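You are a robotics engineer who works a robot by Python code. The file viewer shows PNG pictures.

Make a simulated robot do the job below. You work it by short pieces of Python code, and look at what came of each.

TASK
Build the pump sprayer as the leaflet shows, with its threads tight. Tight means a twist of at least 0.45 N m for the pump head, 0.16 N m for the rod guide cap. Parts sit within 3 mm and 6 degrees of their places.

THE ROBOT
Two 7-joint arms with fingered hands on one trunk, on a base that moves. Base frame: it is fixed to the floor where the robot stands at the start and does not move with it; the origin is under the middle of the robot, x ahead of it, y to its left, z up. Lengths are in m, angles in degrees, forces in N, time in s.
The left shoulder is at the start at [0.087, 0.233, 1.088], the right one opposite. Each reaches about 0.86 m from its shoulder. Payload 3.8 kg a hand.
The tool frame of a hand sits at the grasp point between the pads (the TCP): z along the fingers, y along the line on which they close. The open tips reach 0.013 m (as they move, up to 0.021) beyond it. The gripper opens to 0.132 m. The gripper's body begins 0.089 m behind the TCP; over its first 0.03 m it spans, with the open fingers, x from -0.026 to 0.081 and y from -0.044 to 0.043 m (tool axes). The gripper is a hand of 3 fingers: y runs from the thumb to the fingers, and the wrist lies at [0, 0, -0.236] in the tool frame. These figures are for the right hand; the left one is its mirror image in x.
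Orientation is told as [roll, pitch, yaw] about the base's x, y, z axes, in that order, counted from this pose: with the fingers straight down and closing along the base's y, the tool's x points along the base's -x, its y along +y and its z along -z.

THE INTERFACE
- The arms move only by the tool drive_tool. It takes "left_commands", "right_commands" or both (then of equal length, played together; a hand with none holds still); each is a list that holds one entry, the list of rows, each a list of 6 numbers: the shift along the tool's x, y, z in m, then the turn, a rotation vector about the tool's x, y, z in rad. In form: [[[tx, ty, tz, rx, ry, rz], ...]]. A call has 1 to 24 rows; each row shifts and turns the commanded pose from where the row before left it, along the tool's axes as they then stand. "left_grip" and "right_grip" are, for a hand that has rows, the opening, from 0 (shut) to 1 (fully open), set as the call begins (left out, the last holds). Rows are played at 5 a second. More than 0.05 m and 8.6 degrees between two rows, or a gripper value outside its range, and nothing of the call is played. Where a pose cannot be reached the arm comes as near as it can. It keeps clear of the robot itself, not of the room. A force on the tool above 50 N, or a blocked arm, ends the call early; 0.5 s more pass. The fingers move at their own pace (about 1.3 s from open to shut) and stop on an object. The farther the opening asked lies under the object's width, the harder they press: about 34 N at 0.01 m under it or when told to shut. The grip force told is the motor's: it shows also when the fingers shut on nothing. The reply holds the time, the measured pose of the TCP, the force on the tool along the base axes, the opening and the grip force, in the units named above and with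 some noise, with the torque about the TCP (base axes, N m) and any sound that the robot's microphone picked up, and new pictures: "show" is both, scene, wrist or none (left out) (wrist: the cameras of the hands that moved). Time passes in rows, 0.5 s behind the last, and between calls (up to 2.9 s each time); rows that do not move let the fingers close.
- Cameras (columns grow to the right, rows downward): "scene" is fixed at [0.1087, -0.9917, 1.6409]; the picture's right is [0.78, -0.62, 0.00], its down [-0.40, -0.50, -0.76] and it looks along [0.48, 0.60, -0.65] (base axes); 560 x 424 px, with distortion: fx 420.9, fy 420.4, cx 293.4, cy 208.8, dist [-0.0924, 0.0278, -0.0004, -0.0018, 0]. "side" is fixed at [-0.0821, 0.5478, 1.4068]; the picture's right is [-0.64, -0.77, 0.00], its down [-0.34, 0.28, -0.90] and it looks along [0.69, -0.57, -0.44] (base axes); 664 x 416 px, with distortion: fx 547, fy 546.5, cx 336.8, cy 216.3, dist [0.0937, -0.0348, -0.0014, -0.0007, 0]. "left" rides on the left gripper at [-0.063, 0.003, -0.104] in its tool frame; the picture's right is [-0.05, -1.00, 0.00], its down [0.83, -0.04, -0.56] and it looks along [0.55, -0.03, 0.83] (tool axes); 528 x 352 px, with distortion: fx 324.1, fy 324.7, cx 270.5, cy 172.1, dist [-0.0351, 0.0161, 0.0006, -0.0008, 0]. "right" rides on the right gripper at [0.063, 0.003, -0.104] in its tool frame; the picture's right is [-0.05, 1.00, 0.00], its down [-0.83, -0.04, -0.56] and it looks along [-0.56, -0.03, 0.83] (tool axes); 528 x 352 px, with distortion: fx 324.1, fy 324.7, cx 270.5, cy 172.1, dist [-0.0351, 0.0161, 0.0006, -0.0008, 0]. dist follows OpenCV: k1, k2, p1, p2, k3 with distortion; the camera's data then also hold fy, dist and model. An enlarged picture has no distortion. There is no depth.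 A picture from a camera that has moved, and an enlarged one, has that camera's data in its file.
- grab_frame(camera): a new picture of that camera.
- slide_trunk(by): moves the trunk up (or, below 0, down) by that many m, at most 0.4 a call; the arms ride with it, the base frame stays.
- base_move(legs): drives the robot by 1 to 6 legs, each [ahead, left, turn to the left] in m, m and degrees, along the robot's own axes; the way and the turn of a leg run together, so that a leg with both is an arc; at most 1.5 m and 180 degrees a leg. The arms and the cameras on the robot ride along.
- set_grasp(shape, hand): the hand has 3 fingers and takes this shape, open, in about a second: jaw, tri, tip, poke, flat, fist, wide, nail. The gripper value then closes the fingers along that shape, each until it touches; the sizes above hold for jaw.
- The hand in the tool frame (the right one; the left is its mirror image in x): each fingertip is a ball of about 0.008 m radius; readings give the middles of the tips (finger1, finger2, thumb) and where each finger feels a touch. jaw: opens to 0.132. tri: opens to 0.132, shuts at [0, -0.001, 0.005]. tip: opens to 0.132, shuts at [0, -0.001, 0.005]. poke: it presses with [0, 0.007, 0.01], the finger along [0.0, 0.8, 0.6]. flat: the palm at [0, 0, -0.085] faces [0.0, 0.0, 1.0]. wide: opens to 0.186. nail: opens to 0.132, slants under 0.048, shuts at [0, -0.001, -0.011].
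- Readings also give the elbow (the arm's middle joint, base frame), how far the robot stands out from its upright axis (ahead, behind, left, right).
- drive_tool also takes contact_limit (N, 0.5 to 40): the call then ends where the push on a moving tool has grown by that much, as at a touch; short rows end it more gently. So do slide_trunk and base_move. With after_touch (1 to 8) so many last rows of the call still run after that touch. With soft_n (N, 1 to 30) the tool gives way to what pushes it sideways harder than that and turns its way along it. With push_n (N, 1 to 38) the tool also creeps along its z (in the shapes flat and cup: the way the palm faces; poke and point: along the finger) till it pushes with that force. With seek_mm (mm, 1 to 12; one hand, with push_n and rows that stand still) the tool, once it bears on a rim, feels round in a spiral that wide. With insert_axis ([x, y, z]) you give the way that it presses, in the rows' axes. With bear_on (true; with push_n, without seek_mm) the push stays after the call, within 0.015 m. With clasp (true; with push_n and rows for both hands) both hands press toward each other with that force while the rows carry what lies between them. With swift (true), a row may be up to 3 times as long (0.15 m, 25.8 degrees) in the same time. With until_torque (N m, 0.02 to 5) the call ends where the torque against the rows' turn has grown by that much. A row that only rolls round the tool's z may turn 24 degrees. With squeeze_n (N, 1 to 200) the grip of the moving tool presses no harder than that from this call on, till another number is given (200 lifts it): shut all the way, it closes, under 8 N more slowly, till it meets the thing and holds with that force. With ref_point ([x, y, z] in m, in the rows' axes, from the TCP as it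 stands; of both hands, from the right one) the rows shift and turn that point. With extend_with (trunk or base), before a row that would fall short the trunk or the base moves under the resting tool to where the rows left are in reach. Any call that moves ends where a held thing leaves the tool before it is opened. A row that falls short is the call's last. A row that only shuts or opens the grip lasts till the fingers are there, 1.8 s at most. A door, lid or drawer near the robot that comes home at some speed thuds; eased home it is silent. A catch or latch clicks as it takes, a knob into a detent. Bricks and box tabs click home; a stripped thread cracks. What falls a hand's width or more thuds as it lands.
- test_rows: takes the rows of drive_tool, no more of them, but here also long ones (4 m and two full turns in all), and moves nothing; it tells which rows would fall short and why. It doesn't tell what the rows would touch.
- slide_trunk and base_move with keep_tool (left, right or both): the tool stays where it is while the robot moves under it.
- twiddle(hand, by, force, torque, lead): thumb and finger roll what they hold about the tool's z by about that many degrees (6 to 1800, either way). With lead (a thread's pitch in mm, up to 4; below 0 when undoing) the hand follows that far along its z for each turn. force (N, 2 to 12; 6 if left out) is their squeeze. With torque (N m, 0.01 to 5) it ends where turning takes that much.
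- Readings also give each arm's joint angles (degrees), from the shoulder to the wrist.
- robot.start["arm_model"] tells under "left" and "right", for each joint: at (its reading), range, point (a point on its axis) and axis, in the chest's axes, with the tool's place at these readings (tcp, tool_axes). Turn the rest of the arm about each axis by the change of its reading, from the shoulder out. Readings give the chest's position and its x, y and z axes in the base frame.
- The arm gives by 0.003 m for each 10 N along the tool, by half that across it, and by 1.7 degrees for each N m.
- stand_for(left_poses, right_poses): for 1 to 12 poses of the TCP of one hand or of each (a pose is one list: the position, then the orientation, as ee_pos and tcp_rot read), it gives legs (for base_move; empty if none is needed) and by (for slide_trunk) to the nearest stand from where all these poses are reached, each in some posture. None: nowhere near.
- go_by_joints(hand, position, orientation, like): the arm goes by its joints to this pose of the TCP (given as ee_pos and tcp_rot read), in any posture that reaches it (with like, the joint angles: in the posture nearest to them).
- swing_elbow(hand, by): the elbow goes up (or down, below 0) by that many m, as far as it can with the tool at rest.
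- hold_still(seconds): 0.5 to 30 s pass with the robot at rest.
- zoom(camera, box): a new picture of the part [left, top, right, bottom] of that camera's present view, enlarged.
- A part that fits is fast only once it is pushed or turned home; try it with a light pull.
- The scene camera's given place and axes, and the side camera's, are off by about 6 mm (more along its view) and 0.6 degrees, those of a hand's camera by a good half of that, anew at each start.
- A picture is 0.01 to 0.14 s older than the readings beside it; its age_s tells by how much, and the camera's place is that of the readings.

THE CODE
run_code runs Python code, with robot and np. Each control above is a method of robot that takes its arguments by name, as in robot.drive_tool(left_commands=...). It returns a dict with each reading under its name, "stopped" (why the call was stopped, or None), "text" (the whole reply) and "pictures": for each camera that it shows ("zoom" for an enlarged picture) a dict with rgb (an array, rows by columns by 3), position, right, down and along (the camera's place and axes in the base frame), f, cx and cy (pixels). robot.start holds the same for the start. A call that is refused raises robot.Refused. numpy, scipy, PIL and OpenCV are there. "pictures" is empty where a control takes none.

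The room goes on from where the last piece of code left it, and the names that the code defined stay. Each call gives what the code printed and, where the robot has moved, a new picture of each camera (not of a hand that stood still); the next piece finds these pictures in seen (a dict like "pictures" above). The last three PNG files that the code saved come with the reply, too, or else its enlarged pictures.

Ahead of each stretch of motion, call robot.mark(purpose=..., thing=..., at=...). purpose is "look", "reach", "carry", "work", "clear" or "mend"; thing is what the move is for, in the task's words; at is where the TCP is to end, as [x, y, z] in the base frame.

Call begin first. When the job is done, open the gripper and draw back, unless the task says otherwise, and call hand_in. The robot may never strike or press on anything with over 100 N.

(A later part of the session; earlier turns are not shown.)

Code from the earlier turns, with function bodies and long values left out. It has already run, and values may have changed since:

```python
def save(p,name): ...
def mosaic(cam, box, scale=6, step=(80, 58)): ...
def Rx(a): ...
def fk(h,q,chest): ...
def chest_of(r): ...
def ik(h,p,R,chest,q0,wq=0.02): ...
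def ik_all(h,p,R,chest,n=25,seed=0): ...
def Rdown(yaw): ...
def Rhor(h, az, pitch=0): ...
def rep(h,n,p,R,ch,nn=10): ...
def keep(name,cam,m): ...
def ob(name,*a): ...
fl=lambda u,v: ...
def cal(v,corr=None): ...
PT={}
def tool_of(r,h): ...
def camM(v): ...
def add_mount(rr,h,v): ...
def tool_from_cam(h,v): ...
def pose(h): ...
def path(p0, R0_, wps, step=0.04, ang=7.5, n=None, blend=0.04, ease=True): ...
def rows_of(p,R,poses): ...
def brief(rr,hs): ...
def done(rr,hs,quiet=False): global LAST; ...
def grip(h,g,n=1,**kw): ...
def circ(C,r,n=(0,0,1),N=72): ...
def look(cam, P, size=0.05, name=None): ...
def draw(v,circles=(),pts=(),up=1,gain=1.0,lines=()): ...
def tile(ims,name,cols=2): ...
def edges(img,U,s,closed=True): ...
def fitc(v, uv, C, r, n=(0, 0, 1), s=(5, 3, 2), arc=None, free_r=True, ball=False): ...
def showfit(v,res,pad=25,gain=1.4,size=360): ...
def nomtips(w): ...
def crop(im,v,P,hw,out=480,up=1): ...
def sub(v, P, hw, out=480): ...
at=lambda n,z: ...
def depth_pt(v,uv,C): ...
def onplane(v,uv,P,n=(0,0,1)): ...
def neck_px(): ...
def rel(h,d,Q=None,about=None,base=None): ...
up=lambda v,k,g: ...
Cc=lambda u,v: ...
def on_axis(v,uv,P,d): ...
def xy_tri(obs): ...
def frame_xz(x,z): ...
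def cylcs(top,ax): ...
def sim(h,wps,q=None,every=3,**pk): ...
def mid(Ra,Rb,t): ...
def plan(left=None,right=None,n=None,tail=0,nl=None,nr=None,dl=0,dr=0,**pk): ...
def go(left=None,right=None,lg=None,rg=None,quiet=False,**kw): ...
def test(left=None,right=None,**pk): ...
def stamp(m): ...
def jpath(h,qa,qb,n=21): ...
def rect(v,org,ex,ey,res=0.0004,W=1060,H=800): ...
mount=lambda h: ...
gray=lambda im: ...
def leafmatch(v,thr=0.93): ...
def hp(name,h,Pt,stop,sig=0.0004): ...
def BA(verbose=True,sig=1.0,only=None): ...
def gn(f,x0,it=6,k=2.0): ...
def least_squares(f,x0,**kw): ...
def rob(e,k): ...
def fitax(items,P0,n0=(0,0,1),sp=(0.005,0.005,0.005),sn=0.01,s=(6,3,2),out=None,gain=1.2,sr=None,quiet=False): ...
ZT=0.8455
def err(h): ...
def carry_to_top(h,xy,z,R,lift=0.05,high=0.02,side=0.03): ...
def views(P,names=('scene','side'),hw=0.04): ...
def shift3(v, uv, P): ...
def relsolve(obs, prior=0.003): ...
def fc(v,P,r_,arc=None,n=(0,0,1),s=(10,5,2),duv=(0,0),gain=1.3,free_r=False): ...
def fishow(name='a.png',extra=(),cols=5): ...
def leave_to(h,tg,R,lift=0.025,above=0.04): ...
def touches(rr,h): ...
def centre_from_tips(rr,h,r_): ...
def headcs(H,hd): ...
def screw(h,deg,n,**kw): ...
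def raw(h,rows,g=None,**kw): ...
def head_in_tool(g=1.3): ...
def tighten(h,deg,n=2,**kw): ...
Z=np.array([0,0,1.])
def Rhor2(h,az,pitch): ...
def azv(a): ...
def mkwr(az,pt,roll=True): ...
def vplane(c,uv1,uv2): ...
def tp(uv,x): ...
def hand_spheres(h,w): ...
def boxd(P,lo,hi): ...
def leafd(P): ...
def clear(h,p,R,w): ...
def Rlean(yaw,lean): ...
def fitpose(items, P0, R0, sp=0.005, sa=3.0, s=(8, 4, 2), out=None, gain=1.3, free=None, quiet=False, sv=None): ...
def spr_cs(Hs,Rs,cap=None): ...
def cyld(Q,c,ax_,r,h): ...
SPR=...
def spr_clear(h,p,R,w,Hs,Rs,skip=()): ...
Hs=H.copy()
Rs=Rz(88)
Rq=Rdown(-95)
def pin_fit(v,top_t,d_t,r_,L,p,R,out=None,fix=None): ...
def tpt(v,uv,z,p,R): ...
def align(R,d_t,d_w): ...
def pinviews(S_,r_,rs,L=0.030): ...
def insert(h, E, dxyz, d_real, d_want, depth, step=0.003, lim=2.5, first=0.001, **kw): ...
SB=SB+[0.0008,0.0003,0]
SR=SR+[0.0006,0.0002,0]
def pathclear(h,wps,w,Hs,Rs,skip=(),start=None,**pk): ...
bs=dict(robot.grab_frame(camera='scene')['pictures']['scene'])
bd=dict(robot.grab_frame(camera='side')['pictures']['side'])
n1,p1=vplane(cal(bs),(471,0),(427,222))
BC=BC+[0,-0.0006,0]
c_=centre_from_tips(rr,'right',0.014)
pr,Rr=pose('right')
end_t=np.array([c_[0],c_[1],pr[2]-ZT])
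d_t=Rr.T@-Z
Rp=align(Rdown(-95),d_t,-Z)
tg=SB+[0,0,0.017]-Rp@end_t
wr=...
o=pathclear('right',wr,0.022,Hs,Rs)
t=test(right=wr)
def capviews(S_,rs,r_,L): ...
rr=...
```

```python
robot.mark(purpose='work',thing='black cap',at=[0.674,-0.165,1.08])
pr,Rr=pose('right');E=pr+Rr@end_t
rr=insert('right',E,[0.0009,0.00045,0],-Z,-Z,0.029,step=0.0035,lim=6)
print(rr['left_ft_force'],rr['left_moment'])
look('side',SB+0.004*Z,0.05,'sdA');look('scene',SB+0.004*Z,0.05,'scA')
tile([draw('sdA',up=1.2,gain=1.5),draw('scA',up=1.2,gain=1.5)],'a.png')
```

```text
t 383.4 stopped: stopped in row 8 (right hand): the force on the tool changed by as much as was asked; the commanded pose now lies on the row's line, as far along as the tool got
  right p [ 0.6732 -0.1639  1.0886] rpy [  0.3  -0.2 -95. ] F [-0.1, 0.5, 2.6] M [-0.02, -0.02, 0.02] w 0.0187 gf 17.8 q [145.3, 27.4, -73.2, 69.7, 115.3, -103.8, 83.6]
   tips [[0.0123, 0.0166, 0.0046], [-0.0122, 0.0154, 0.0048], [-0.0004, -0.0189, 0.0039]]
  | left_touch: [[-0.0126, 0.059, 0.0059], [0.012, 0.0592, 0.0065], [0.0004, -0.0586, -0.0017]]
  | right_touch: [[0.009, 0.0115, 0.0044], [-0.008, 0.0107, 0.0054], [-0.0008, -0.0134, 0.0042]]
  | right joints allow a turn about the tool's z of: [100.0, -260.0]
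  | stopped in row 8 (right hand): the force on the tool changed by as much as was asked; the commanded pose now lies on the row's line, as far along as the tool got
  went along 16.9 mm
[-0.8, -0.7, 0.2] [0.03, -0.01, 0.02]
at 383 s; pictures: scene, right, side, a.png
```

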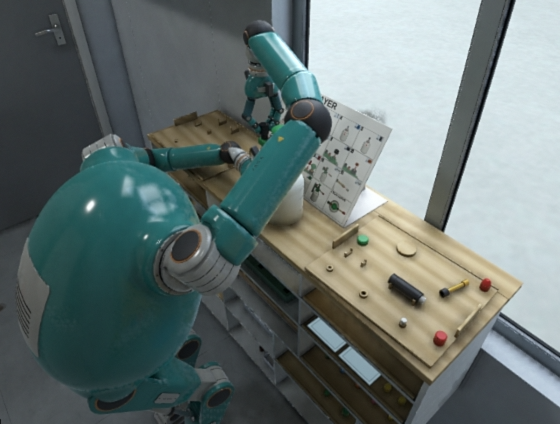

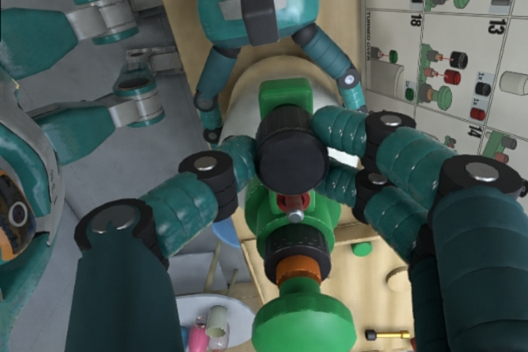

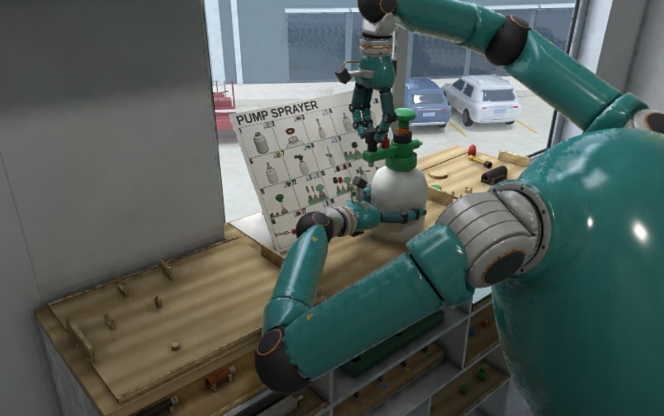

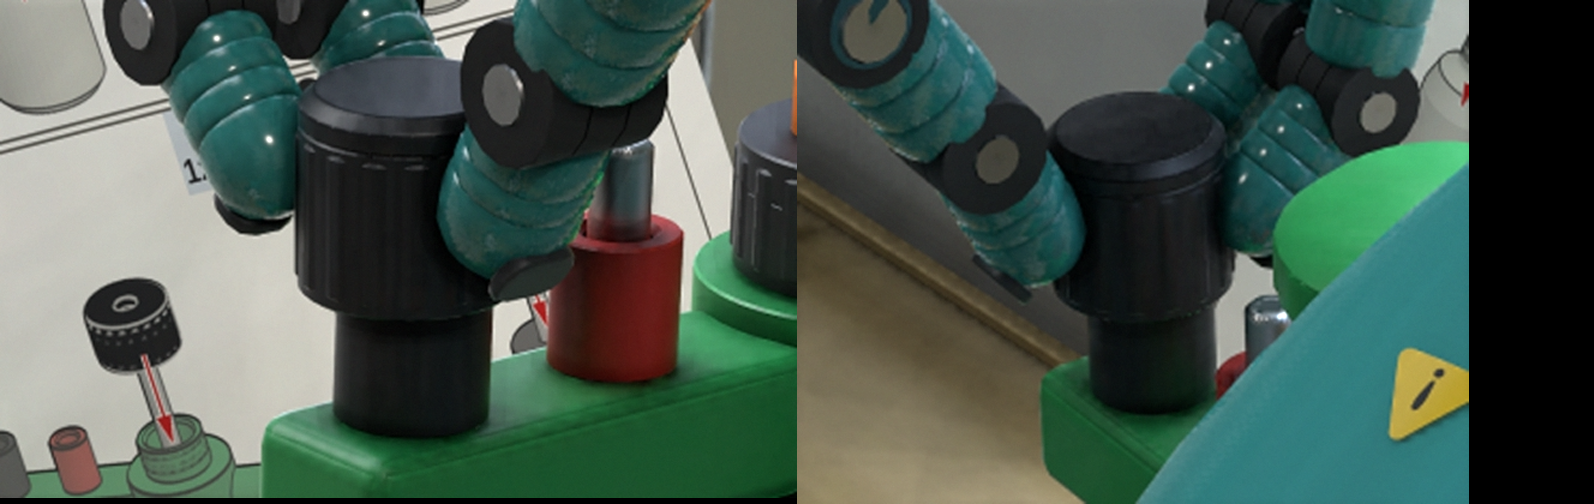

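```python
pr,Rr=pose('right');z0=pr[2];d=Rr.T@np.array([0.0001,-0.0013,0])
rr=raw('right',[[d[0],d[1],-0.0005,0,0,0]]+[[0]*6]*7,push_n=8)
print('sank',(z0-pose('right')[0][2])*1000,rr['left_ft_force'],rr['left_moment'])
look('side',SB+0.004*Z,0.05,'sdA');look('scene',SB+0.004*Z,0.05,'scA')
tile([draw('sdA',up=1.2,gain=1.5),draw('scA',up=1.2,gain=1.5)],'a.png')
```

```text
t 385.1 stopped: None
  right p [ 0.6732 -0.166   1.0793] rpy [  0.4   0.1 -95. ] F [-0.8, 0.0, 8.2] M [0.0, -0.03, 0.02] w 0.0188 gf 18.1 q [144.2, 28.0, -73.2, 71.6, 114.8, -102.7, 84.3]
   tips [[0.0123, 0.0166, 0.0046], [-0.0122, 0.0154, 0.0048], [-0.0004, -0.0189, 0.0039]]
  | left_mean force: [0.21, -0.18, 0.05]
  | left_touch: [[-0.0127, 0.058, 0.0064], [0.012, 0.0575, 0.0055], [-0.0003, -0.0587, -0.0023]]
  | right_mean force: [-0.27, 0.09, 3.53]
  | right_touch: [[0.0088, 0.0122, 0.0055], [-0.008, 0.0118, 0.0048], [-0.0011, -0.0138, 0.0046]]
  | right joints allow a turn about the tool's z of: [100.0, -260.0]
  | heard: snap
sank 9.2618437467209 [0.5, 1.0, 0.1] [0.01, 0.01, -0.04]
at 385 s; pictures: scene, right, side, a.png
```

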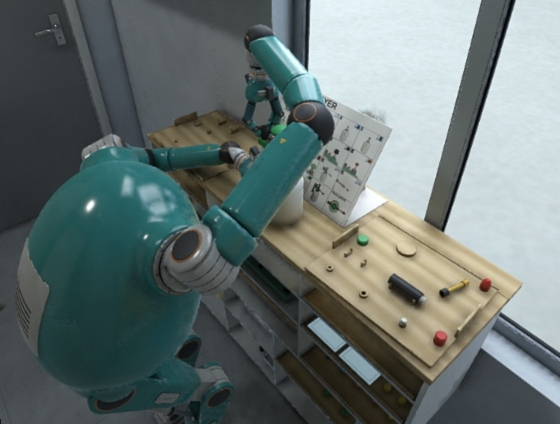

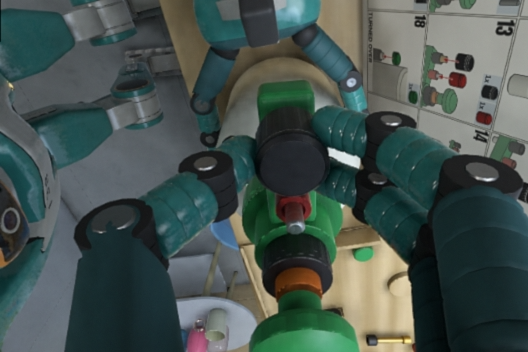

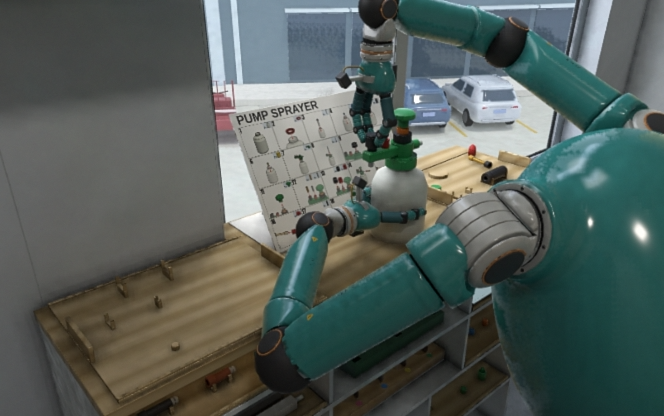

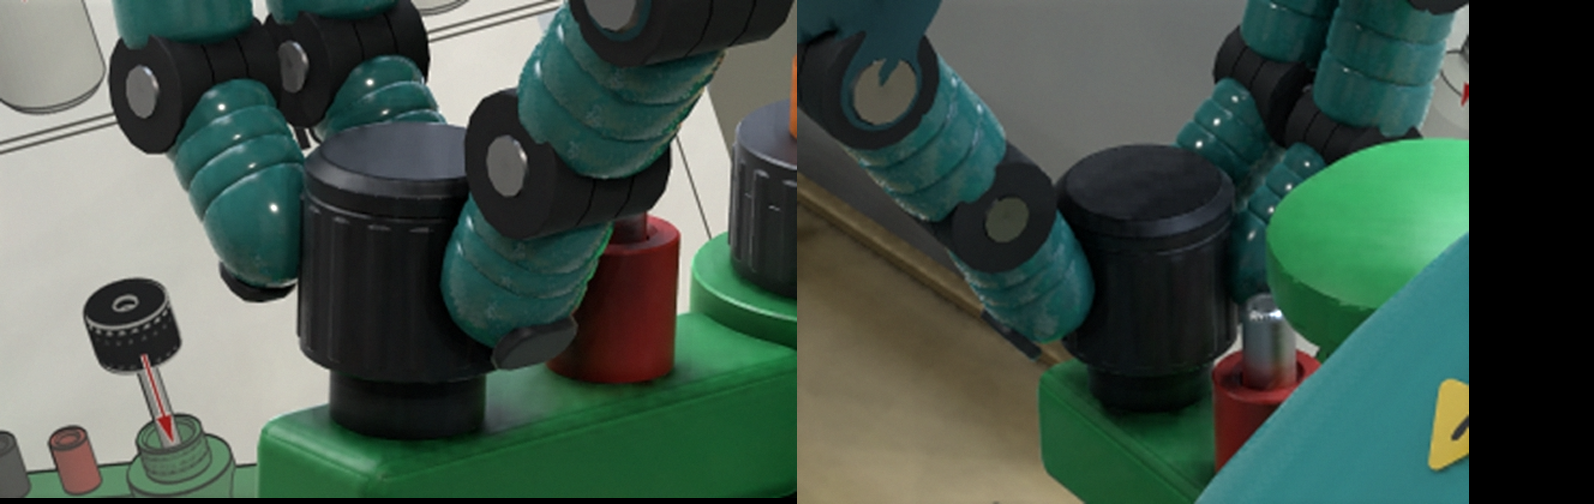

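```python
z0=pose('right')[0][2]
rr=raw('right',[[0,0,-0.0018,0,0,0]]*2+[[0]*6]*2)
print('rose',(pose('right')[0][2]-z0)*1000)
```

```text
t 386.0 stopped: None
  right p [ 0.6733 -0.1669  1.08  ] rpy [  0.3  -0.2 -95. ] F [0.2, -0.9, 2.3] M [-0.02, 0.0, 0.02] w 0.0188 gf 18.3 q [144.2, 27.9, -73.1, 71.4, 114.8, -103.0, 84.3]
   tips [[0.0123, 0.0166, 0.0046], [-0.0122, 0.0154, 0.0048], [-0.0004, -0.0189, 0.0039]]
  | left_mean force: [1.03, 0.37, 0.61]
  | left_touch: [[-0.0119, 0.0578, 0.0061], [0.0129, 0.0584, 0.0063], [-0.0004, -0.0597, -0.0028]]
  | right_mean force: [0.07, -0.56, 2.52]
  | right_touch: [[0.0091, 0.0131, 0.005], [-0.0076, 0.0103, 0.0047], [-0.0003, -0.0133, 0.0043]]
  | right joints allow a turn about the tool's z of: [100.0, -260.0]
rose 0.7388747834509157
at 386 s; pictures: scene, side
```

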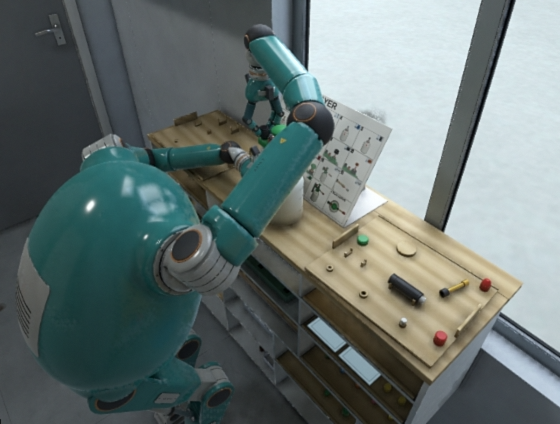

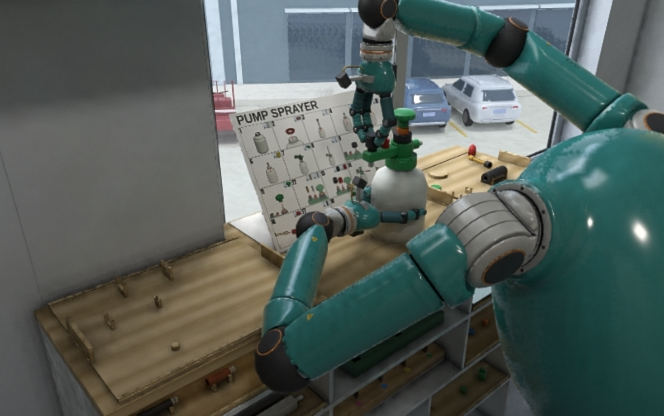

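```python
rr=raw('right',[[0,0,-0.0018,0,0,0]]*2+[[0]*6]*2)
print('rose',(pose('right')[0][2]-z0)*1000)
look('side',SB+0.004*Z,0.05,'sdB');tile([draw('sdA',gain=1.5),draw('sdB',gain=1.5)],'a.png')
```

```text
t 386.9 stopped: None
  right p [ 0.6739 -0.1669  1.0804] rpy [  0.3  -0.3 -95. ] F [0.0, -1.0, -4.2] M [0.01, -0.02, -0.02] w 0.0185 gf 17.7 q [144.3, 27.9, -73.1, 71.1, 114.8, -103.3, 84.2]
   tips [[0.0123, 0.0166, 0.0046], [-0.0127, 0.0159, 0.0046], [-0.0004, -0.0189, 0.0039]]
  | left_mean force: [0.1, 1.39, 0.68]
  | left_touch: [[-0.0128, 0.0581, 0.0055], [0.0121, 0.0581, 0.0062], [0.0002, -0.0601, -0.0023]]
  | right_mean force: [-0.48, -1.52, -3.44]
  | right_touch: [[0.0083, 0.0119, 0.0049], [-0.0073, 0.0105, 0.0045], [-0.0012, -0.0139, 0.004]]
  | right joints allow a turn about the tool's z of: [100.0, -260.0]
rose 1.1150582197607672
at 387 s; pictures: scene, side, a.png
```

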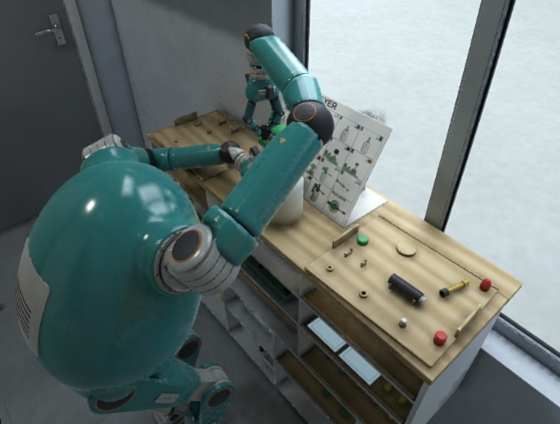

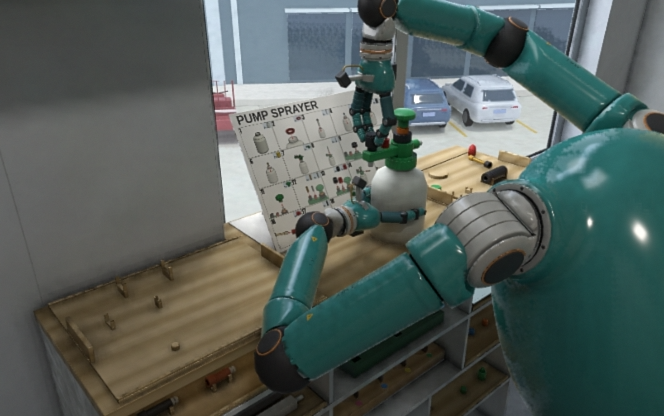

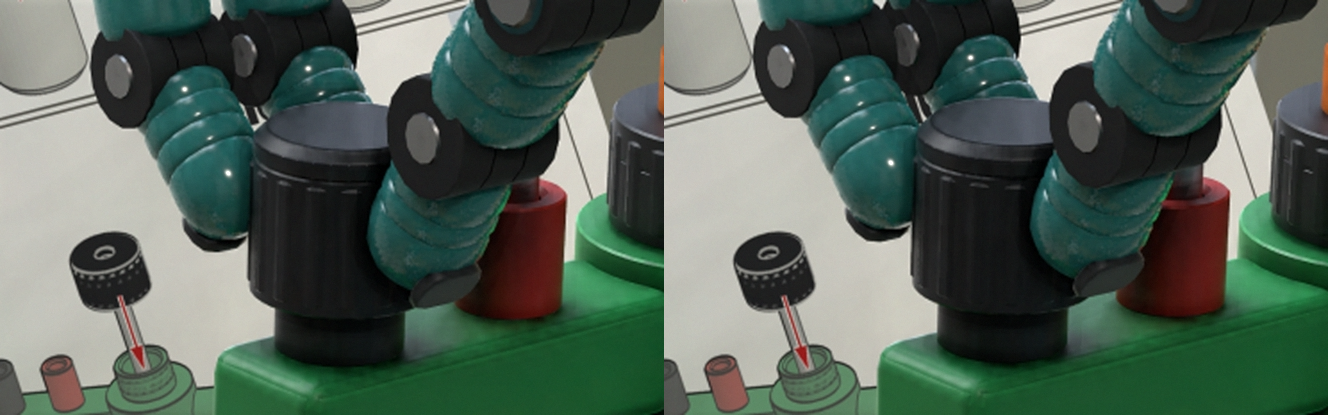

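```python
print([onplane('R11',uv,[0,0,0.876]).round(4) for uv in [(640,1103),(647,1122),(920,1075)]],onplane('R11',(612,1008),[0,0,ZT]))
RC=onplane('R11',(475,1068),[0,0,0.8709]);print(RC)
RC=0.5*(RC+PT['redcap'])
def clear(h,p,R,w):
    C,r=hand_spheres(h,w);P=p+C@R.T
    return dict(wall=(boxd(P,[0.8765,0.066,0.8],[1.2,1,2])-r).min(),win=(0.96-P[:,0]-r).min(),leaf=(leafd(P)-r).min(),th=(boxd(P,[0.66,0.04,0.84],[0.765,0.052,0.877])-r).min(),
      th2=(boxd(P,[0.675,-0.456,0.84],[0.785,-0.44,0.877])-r).min(),th3=(boxd(P,[0.70,-0.825,0.84],[0.80,-0.805,0.877])-r).min())
robot.mark(purpose='reach',thing='red cap',at=[float(RC[0]),float(RC[1]),0.8685])
rr=grip('right',0.036/0.132)
pr,Rr=pose('right');Rr_=Rdown(-35);tg=np.r_[RC[:2],0.8685]-0.0012*Rr_[:,1]
print(clear('right',tg,Rr_,0.036))
wr=[(pr+[0,0.0,0.03],Rr),(np.array([0.60,-0.18,1.125]),Rx(3)@Rr),(np.array([0.578,-0.31,1.115]),Rx(12)@Rr),(np.array([0.63,-0.60,1.02]),Rx(5)@Rdown(-65)),(tg+[-0.005,0.03,0.08],Rr_),(tg+[0,0,0.025],Rr_)]
o=pathclear('right',wr,0.036,Hs,Rs);t=test(right=wr)
if 'every row' in t['text'] and min(o.values())>=2:
    rr=go(right=wr)
    keep('R14','right',mosaic('right',[170,30,400,230],3));pr,Rr=pose('right')
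    save(draw('R14',[(RC,0.011),(np.r_[RC[:2],ZT],0.0125)]),'a.png')
```

```text
[array([ 0.7093, -0.8111,  0.876 ]), array([ 0.7113, -0.8185,  0.876 ]), array([ 0.769 , -0.8091,  0.876 ])] [ 0.7123 -0.8182  0.8455]
[ 0.674  -0.801   0.8709]
t 389.1 stopped: None
  right p [ 0.6738 -0.1667  1.0802] rpy [  0.3  -0.3 -95. ] F [-0.5, 0.3, -0.5] M [0.01, 0.0, -0.01] w 0.0347 gf 0.2 q [144.2, 27.9, -73.0, 71.2, 114.8, -103.2, 84.2]
   tips [[0.0123, 0.0258, 0.0053], [-0.0123, 0.0255, 0.0064], [-0.0002, -0.0272, 0.004]]
  | left_mean force: [0.45, 1.22, 0.07]
  | left_touch: [[-0.0117, 0.0578, 0.0057], [0.0121, 0.0571, 0.0054], [-0.0005, -0.0595, -0.0031]]
  | right_mean force: [-0.12, 0.0, -0.39]
  | right joints allow a turn about the tool's z of: [100.0, -260.0]
{'wall': np.float64(0.8262450567573285), 'win': np.float64(0.23599382158265542), 'leaf': np.float64(0.34215390073701574), 'th': np.float64(0.7804891059336239), 'th2': np.float64(0.2858598295715907), 'th3': np.float64(0.010384103841908226)}
right {'knob': 13, 'red': 19, 'black': 12, 'th3': 14}
21 rows; every row is in reach
right fingertips at the last pose, as now bent (base frame): [[0.677, -0.772, 0.89], [0.697, -0.786, 0.889], [0.657, -0.822, 0.891]]
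t 393.7 stopped: None
  right p [ 0.6702 -0.7988  0.8941] rpy [  0.2   0.3 -35.1] F [0.1, -0.8, 0.0] M [0.02, -0.04, 0.02] w 0.035 gf 0.0 q [88.4, 109.4, -66.4, 91.3, 106.6, -84.0, -49.2]
   tips [[0.0123, 0.0258, 0.0053], [-0.0123, 0.0255, 0.0064], [-0.0002, -0.0272, 0.004]]
  | left_touch: [[-0.0122, 0.0588, 0.0057], [0.012, 0.058, 0.0052], [0.0001, -0.0605, -0.0019]]
  | right joints allow a turn about the tool's z of: [220.0, -120.0]
at 394 s; pictures: scene, right, side, a.png
```

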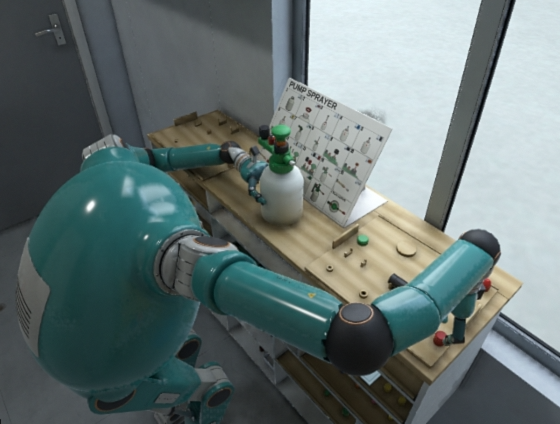

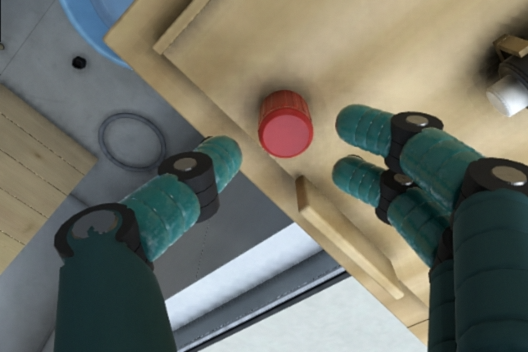

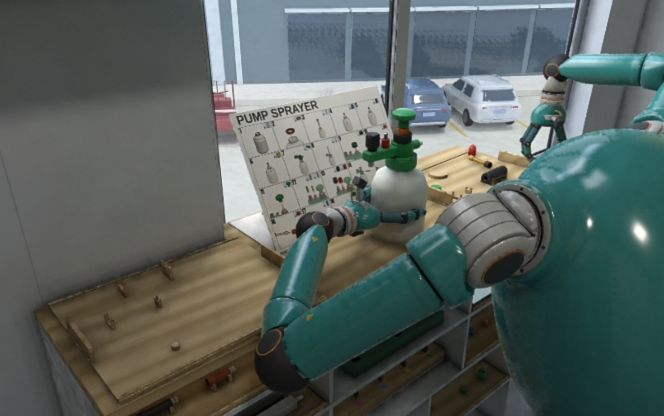

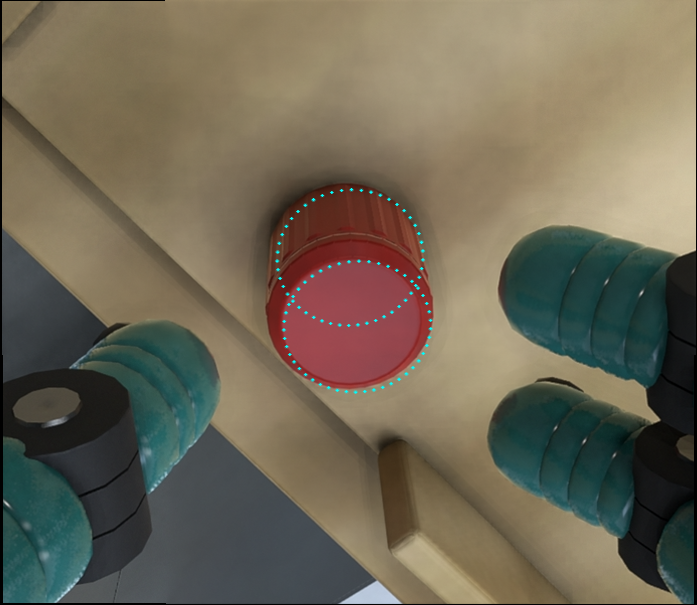

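```python
SPR['black']=([0.0807,0,0.004],Z,0.014,0.012);SPR['red']=([0.0466,0,-0.002],Z,0.0085,0.0155)
RC=onplane('R14',(351,322),[0,0,0.8709]);tg=np.r_[RC[:2],0.8685]-0.0012*Rr_[:,1]
rr=go(right=[(tg,Rr_)],n=3)
rr=grip('right',0,squeeze_n=18);c_=centre_from_tips(rr,'right',0.0125);print(c_)
pr,Rr=pose('right');end_t=np.array([c_[0],c_[1],pr[2]-ZT]);d_t=Rr.T@-Z;print(end_t)
robot.mark(purpose='carry',thing='red cap',at=[0.672,-0.199,1.08])
Rp=align(Rdown(-100),d_t,-Z);tg=SR+[0,-0.0005,0.017]-Rp@end_t
wr=[(pr+[0,0.0,0.05],Rr),(np.array([0.635,-0.60,1.03]),Rx(6)@mid(Rr,Rp,0.45)),(np.array([0.58,-0.33,1.125]),Rx(12)@Rp),(np.array([0.595,-0.19,1.135]),Rx(3)@Rp),(tg+[-0.014,0.007,0.018],Rp),(tg,Rp)]
o=pathclear('right',wr,0.018,Hs,Rs);t=test(right=wr)
if 'every row' in t['text'] and min(o.values())>=3 and len(touches(rr,'right'))==3:
    rr=go(right=wr);capviews(SR,0.0085,0.0125,0.024)
```

```text
t 394.6 stopped: None
  right p [ 0.6719 -0.8012  0.8697] rpy [ -0.3  -0.2 -35.2] F [-0.9, -0.4, 0.5] M [0.0, 0.03, 0.04] w 0.035 gf 0.1 q [85.9, 108.7, -67.8, 92.0, 105.5, -79.9, -48.8]
   tips [[0.0123, 0.0258, 0.0053], [-0.0123, 0.0255, 0.0064], [-0.0002, -0.0272, 0.004]]
  | left_touch: [[-0.0117, 0.0584, 0.0059], [0.0121, 0.0578, 0.0058], [-0.0008, -0.0597, -0.0024]]
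  | right joints allow a turn about the tool's z of: [220.0, -120.0]
t 396.3 stopped: None
  right p [ 0.6721 -0.8012  0.8699] rpy [ -0.3  -0.2 -35.2] F [0.8, 0.7, 0.1] M [-0.02, -0.02, 0.06] w 0.0159 gf 12.7 q [85.9, 108.7, -67.8, 92.0, 105.5, -79.9, -48.8]
   tips [[0.012, 0.0171, 0.0055], [-0.0114, 0.0163, 0.0065], [0.0003, -0.0155, 0.0044]]
  | left_mean force: [0.16, 0.27, 0.12]
  | left_touch: [[-0.0114, 0.0586, 0.0056], [0.0119, 0.0582, 0.0057], [-0.0002, -0.0593, -0.0018]]
  | right_mean force: [-0.02, -0.01, 0.08]
  | right_touch: [[0.0084, 0.0131, 0.0053], [-0.008, 0.012, 0.0047], [-0.0012, -0.0094, 0.0034]]
  | right joints allow a turn about the tool's z of: [220.0, -120.0]
[ 0.0008  0.0033 -0.0023]
[0.0008 0.0033 0.0244]
right {'stem': 14, 'knob': 2, 'red': 18, 'black': 18, 'th3': 5, 'tray': 18}
21 rows; every row is in reach
right fingertips at the last pose, as now bent (base frame): [[0.686, -0.192, 1.105], [0.681, -0.216, 1.104], [0.652, -0.199, 1.107]]
at 396 s; pictures: scene, right, side
```

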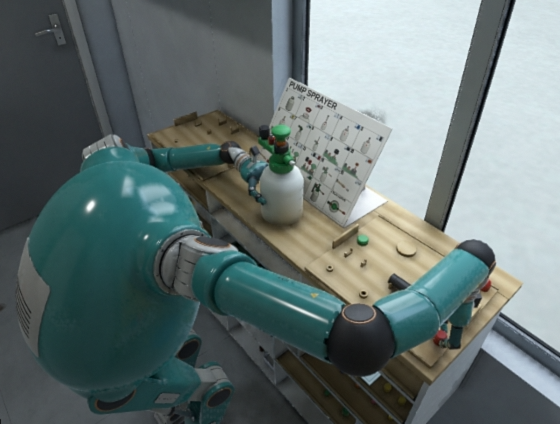

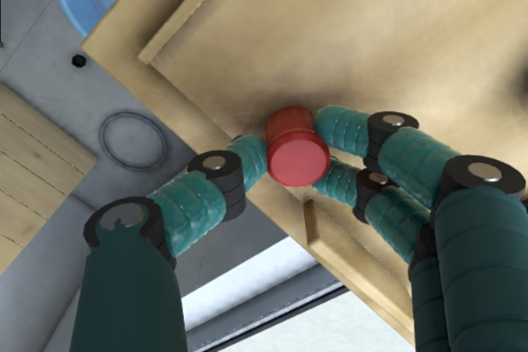

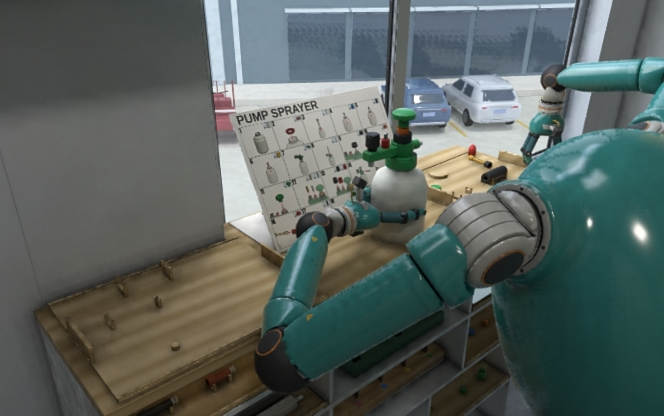

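```python
for yw in (-96,-92,-88,-84):
    Rp=align(Rdown(yw),d_t,-Z);tg=SR+[0,0.0005,0.017]-Rp@end_t
    print(yw,[{k:round(v*1000,1) for k,v in spr_clear('right',tg-[0,0,dz],Rp,0.018,Hs,Rs).items() if k in('knob','black','gcap')} for dz in (0,0.012,0.026)])
Rp=align(Rdown(-91),d_t,-Z);tg=SR+[0,0.0005,0.017]-Rp@end_t
wr=[(pr+[0,0.0,0.05],Rr),(np.array([0.635,-0.60,1.03]),Rx(6)@mid(Rr,Rp,0.45)),(np.array([0.575,-0.33,1.125]),Rx(12)@Rp),(np.array([0.585,-0.185,1.135]),Rx(3)@Rp),(tg+[-0.016,0.010,0.022],Rp),(tg,Rp)]
o=pathclear('right',wr,0.018,Hs,Rs);t=test(right=wr)
if 'every row' in t['text'] and min(o.values())>=3:
    rr=go(right=wr);capviews(SR,0.0085,0.0125,0.024)
```

```text
-96 [{'gcap': np.float64(27.3), 'knob': np.float64(3.8), 'black': np.float64(17.1)}, {'gcap': np.float64(17.4), 'knob': np.float64(4.8), 'black': np.float64(8.2)}, {'gcap': np.float64(9.6), 'knob': np.float64(7.0), 'black': np.float64(5.1)}]
-92 [{'gcap': np.float64(27.9), 'knob': np.float64(5.0), 'black': np.float64(16.5)}, {'gcap': np.float64(18.3), 'knob': np.float64(6.4), 'black': np.float64(7.2)}, {'gcap': np.float64(10.8), 'knob': np.float64(8.9), 'black': np.float64(3.8)}]
-88 [{'gcap': np.float64(28.5), 'knob': np.float64(6.3), 'black': np.float64(15.9)}, {'gcap': np.float64(19.1), 'knob': np.float64(8.1), 'black': np.float64(6.3)}, {'gcap': np.float64(12.0), 'knob': np.float64(10.8), 'black': np.float64(2.6)}]
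-84 [{'gcap': np.float64(29.2), 'knob': np.float64(7.5), 'black': np.float64(15.4)}, {'gcap': np.float64(20.1), 'knob': np.float64(9.5), 'black': np.float64(5.4)}, {'gcap': np.float64(13.2), 'knob': np.float64(12.7), 'black': np.float64(1.4)}]
right {'stem': 17, 'knob': 5, 'red': 18, 'black': 16, 'th3': 5, 'tray': 18}
22 rows; every row is in reach
right fingertips at the last pose, as now bent (base frame): [[0.685, -0.189, 1.106], [0.684, -0.213, 1.105], [0.652, -0.201, 1.107]]
t 401.2 stopped: None
  right p [ 0.6686 -0.1993  1.1119] rpy [ -0.4  -0.  -90.7] F [-0.4, -0.4, -0.5] M [-0.01, -0.02, 0.0] w 0.0158 gf 12.9 q [144.6, 32.8, -70.0, 73.6, 116.5, -107.3, 79.6]
   tips [[0.0123, 0.0158, 0.0047], [-0.0123, 0.0152, 0.0057], [0.0003, -0.0155, 0.0044]]
  | left_touch: [[-0.0117, 0.0578, 0.0058], [0.0122, 0.0584, 0.0061], [-0.0004, -0.0594, -0.0015]]
  | right_touch: [[0.008, 0.0128, 0.0045], [-0.0078, 0.0111, 0.0059], [-0.0006, -0.0102, 0.0043]]
  | right joints allow a turn about the tool's z of: [110.0, -250.0]
end [ 0.6718 -0.1986  1.0875] off [-1.2  0.6 18.6] dir [-0.0024  0.0035 -1.    ]
at 401 s; pictures: scene, right, side, a.png
```

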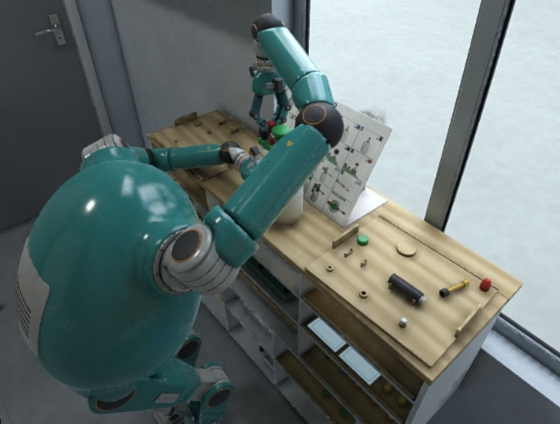

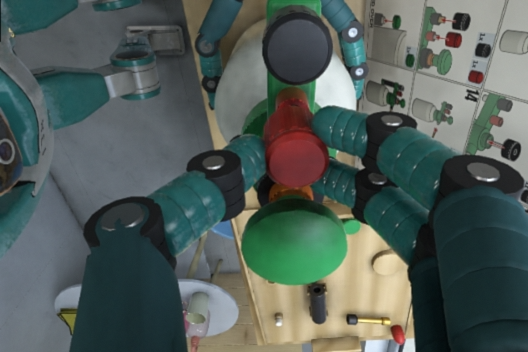

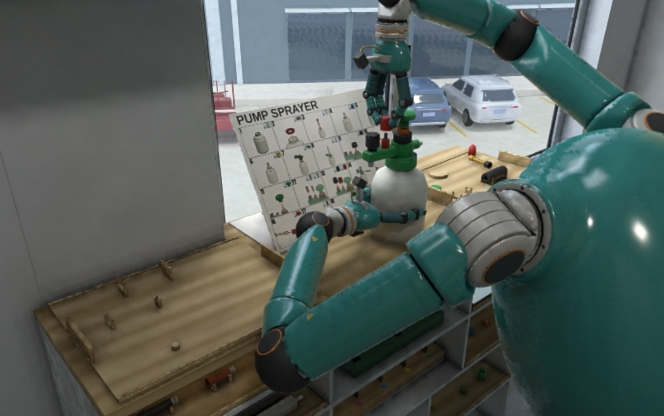

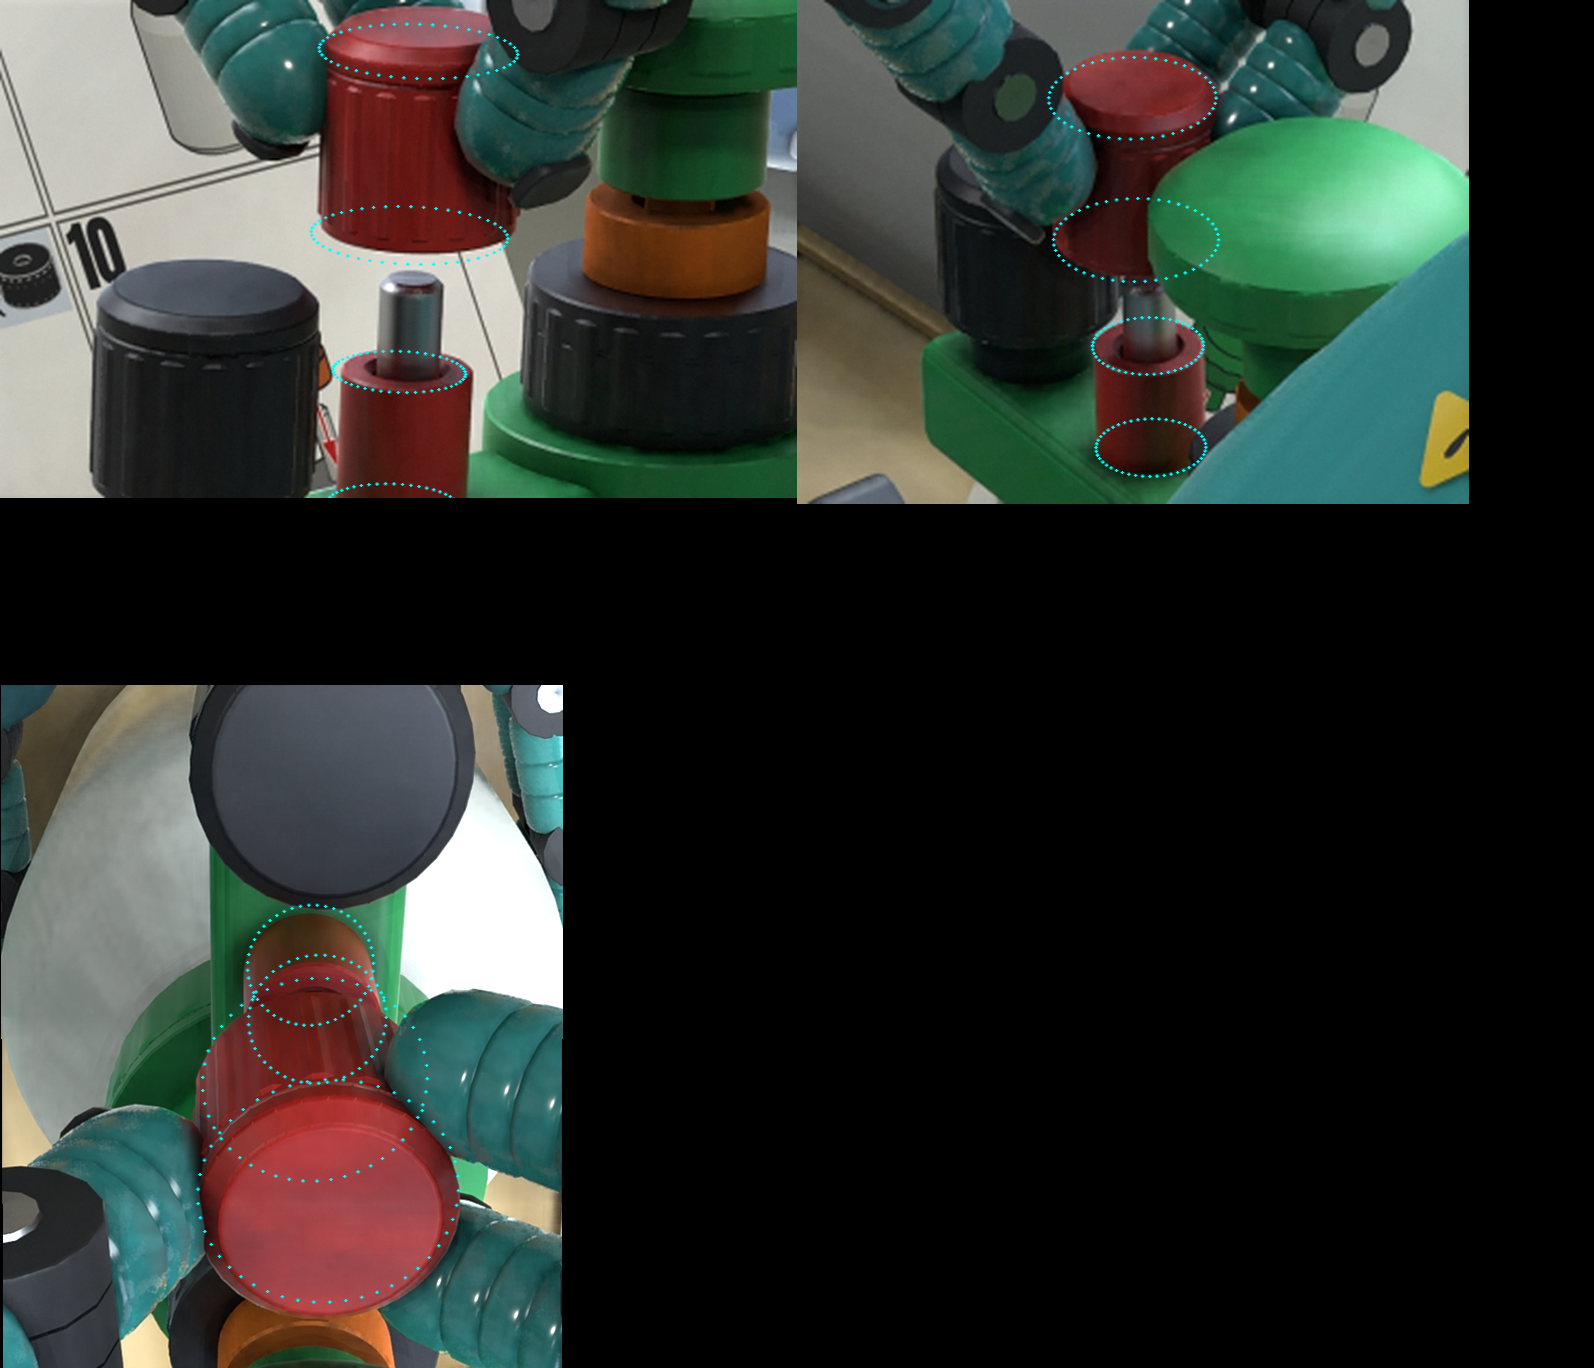

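```python
robot.mark(purpose='work',thing='red cap',at=[0.6695,-0.1995,1.083])
pr,Rr=pose('right');E=pr+Rr@end_t
rr=insert('right',E,[0.00085,-0.0004,0],-Z,-Z,0.034,step=0.0035,lim=7)
print(rr['left_ft_force'],rr['left_moment'])
look('side',SR+0.004*Z,0.05,'sdA');look('scene',SR+0.004*Z,0.05,'scA')
tile([draw('sdA',up=1.2,gain=1.5),draw('scA',up=1.2,gain=1.5)],'a.png')
```

```text
t 404.0 stopped: stopped in row 11 (right hand): the force on the tool changed by as much as was asked; the commanded pose now lies on the row's line, as far along as the tool got
  right p [ 0.6699 -0.2003  1.0827] rpy [ -0.3  -0.1 -90.6] F [1.3, -0.1, 2.3] M [0.0, -0.05, 0.01] w 0.016 gf 18.1 q [142.3, 33.9, -71.6, 78.4, 115.6, -103.6, 81.3]
   tips [[0.0114, 0.0162, 0.004], [-0.0123, 0.0152, 0.0057], [0.0001, -0.0151, 0.0042]]
  | left_touch: [[-0.0112, 0.0581, 0.0068], [0.0118, 0.0575, 0.006], [-0.0003, -0.059, -0.0015]]
  | right_touch: [[0.0073, 0.0134, 0.0033], [-0.0088, 0.0101, 0.0048], [-0.0005, -0.0101, 0.0032]]
  | right joints allow a turn about the tool's z of: [110.0, -250.0]
  | heard: snap
  | stopped in row 11 (right hand): the force on the tool changed by as much as was asked; the commanded pose now lies on the row's line, as far along as the tool got
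  went along 29.2 mm
[-1.2, 0.1, -0.1] [-0.01, 0.02, 0.03]
at 404 s; pictures: scene, right, side, a.png
```

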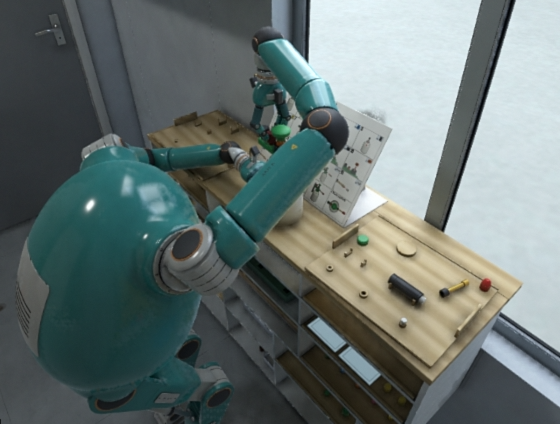

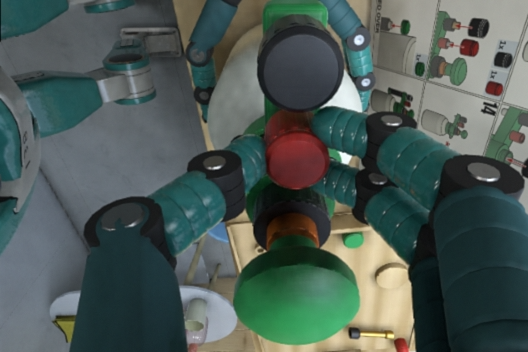

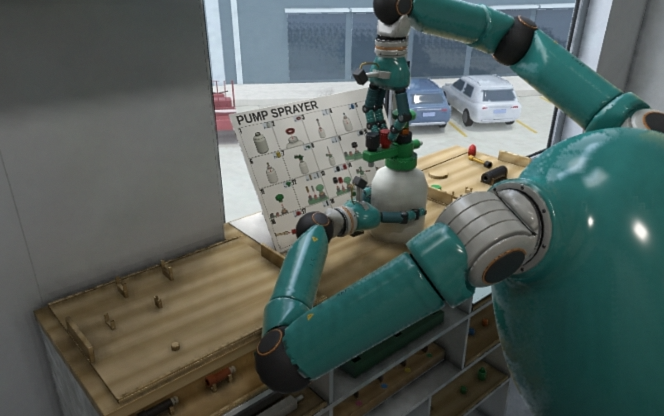

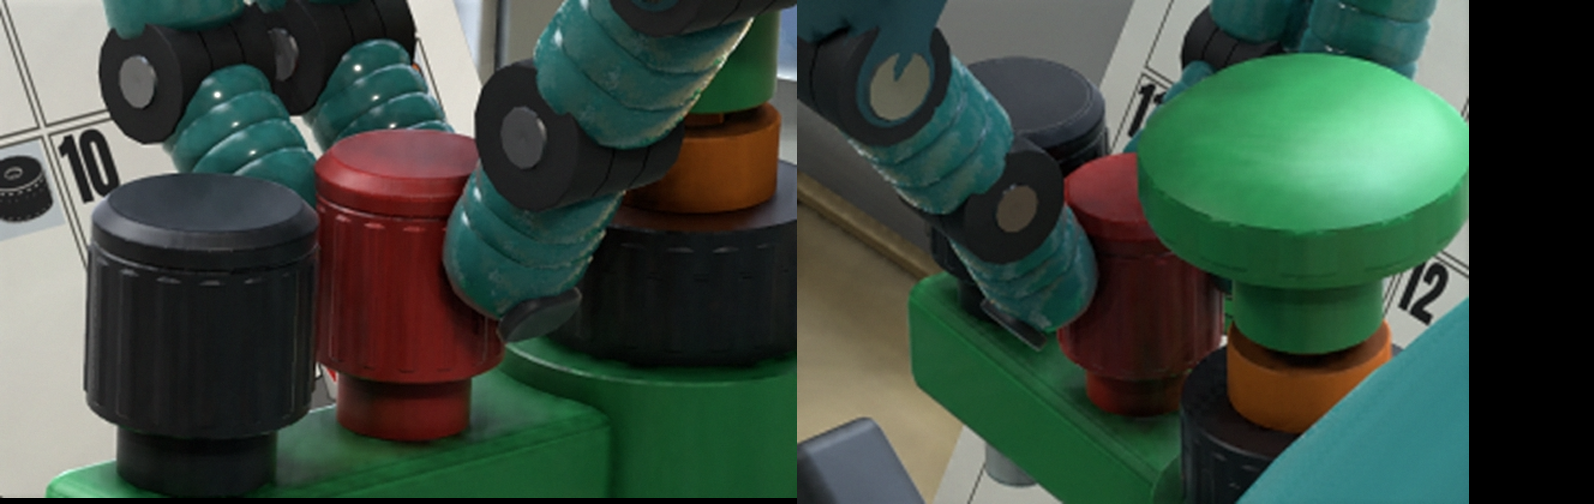

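```python
z0=pose('right')[0][2]
rr=raw('right',[[0,0,-0.0016,0,0,0]]*2+[[0]*6]*2);print('rose',(pose('right')[0][2]-z0)*1000)
look('scene',[0.80,-0.735,0.855],0.075,'scL');look('side',[0.80,-0.735,0.855],0.075,'sdL')
tile([draw('scL',up=1.5),draw('sdL',up=1.4),draw('R15',up=0.8)],'a.png')
```

```text
t 405.0 stopped: None
  right p [ 0.6695 -0.1987  1.0838] rpy [ -0.3  -0.  -90.6] F [0.1, -1.7, -5.0] M [-0.06, -0.02, -0.01] w 0.0152 gf 17.7 q [142.4, 33.8, -71.5, 78.2, 115.7, -103.8, 81.3]
   tips [[0.0119, 0.0163, 0.0058], [-0.0123, 0.0152, 0.0057], [0.0001, -0.0151, 0.0042]]
  | left_mean force: [-1.36, 0.86, 0.25]
  | left_touch: [[-0.0117, 0.058, 0.0055], [0.0116, 0.058, 0.0069], [-0.0002, -0.059, -0.0019]]
  | right_mean force: [0.76, -0.75, -3.93]
  | right_touch: [[0.0077, 0.0127, 0.005], [-0.0086, 0.011, 0.0042], [-0.0015, -0.0103, 0.0041]]
  | right joints allow a turn about the tool's z of: [110.0, -250.0]
rose 1.0727295955008653
at 405 s; pictures: scene, side, a.png
```

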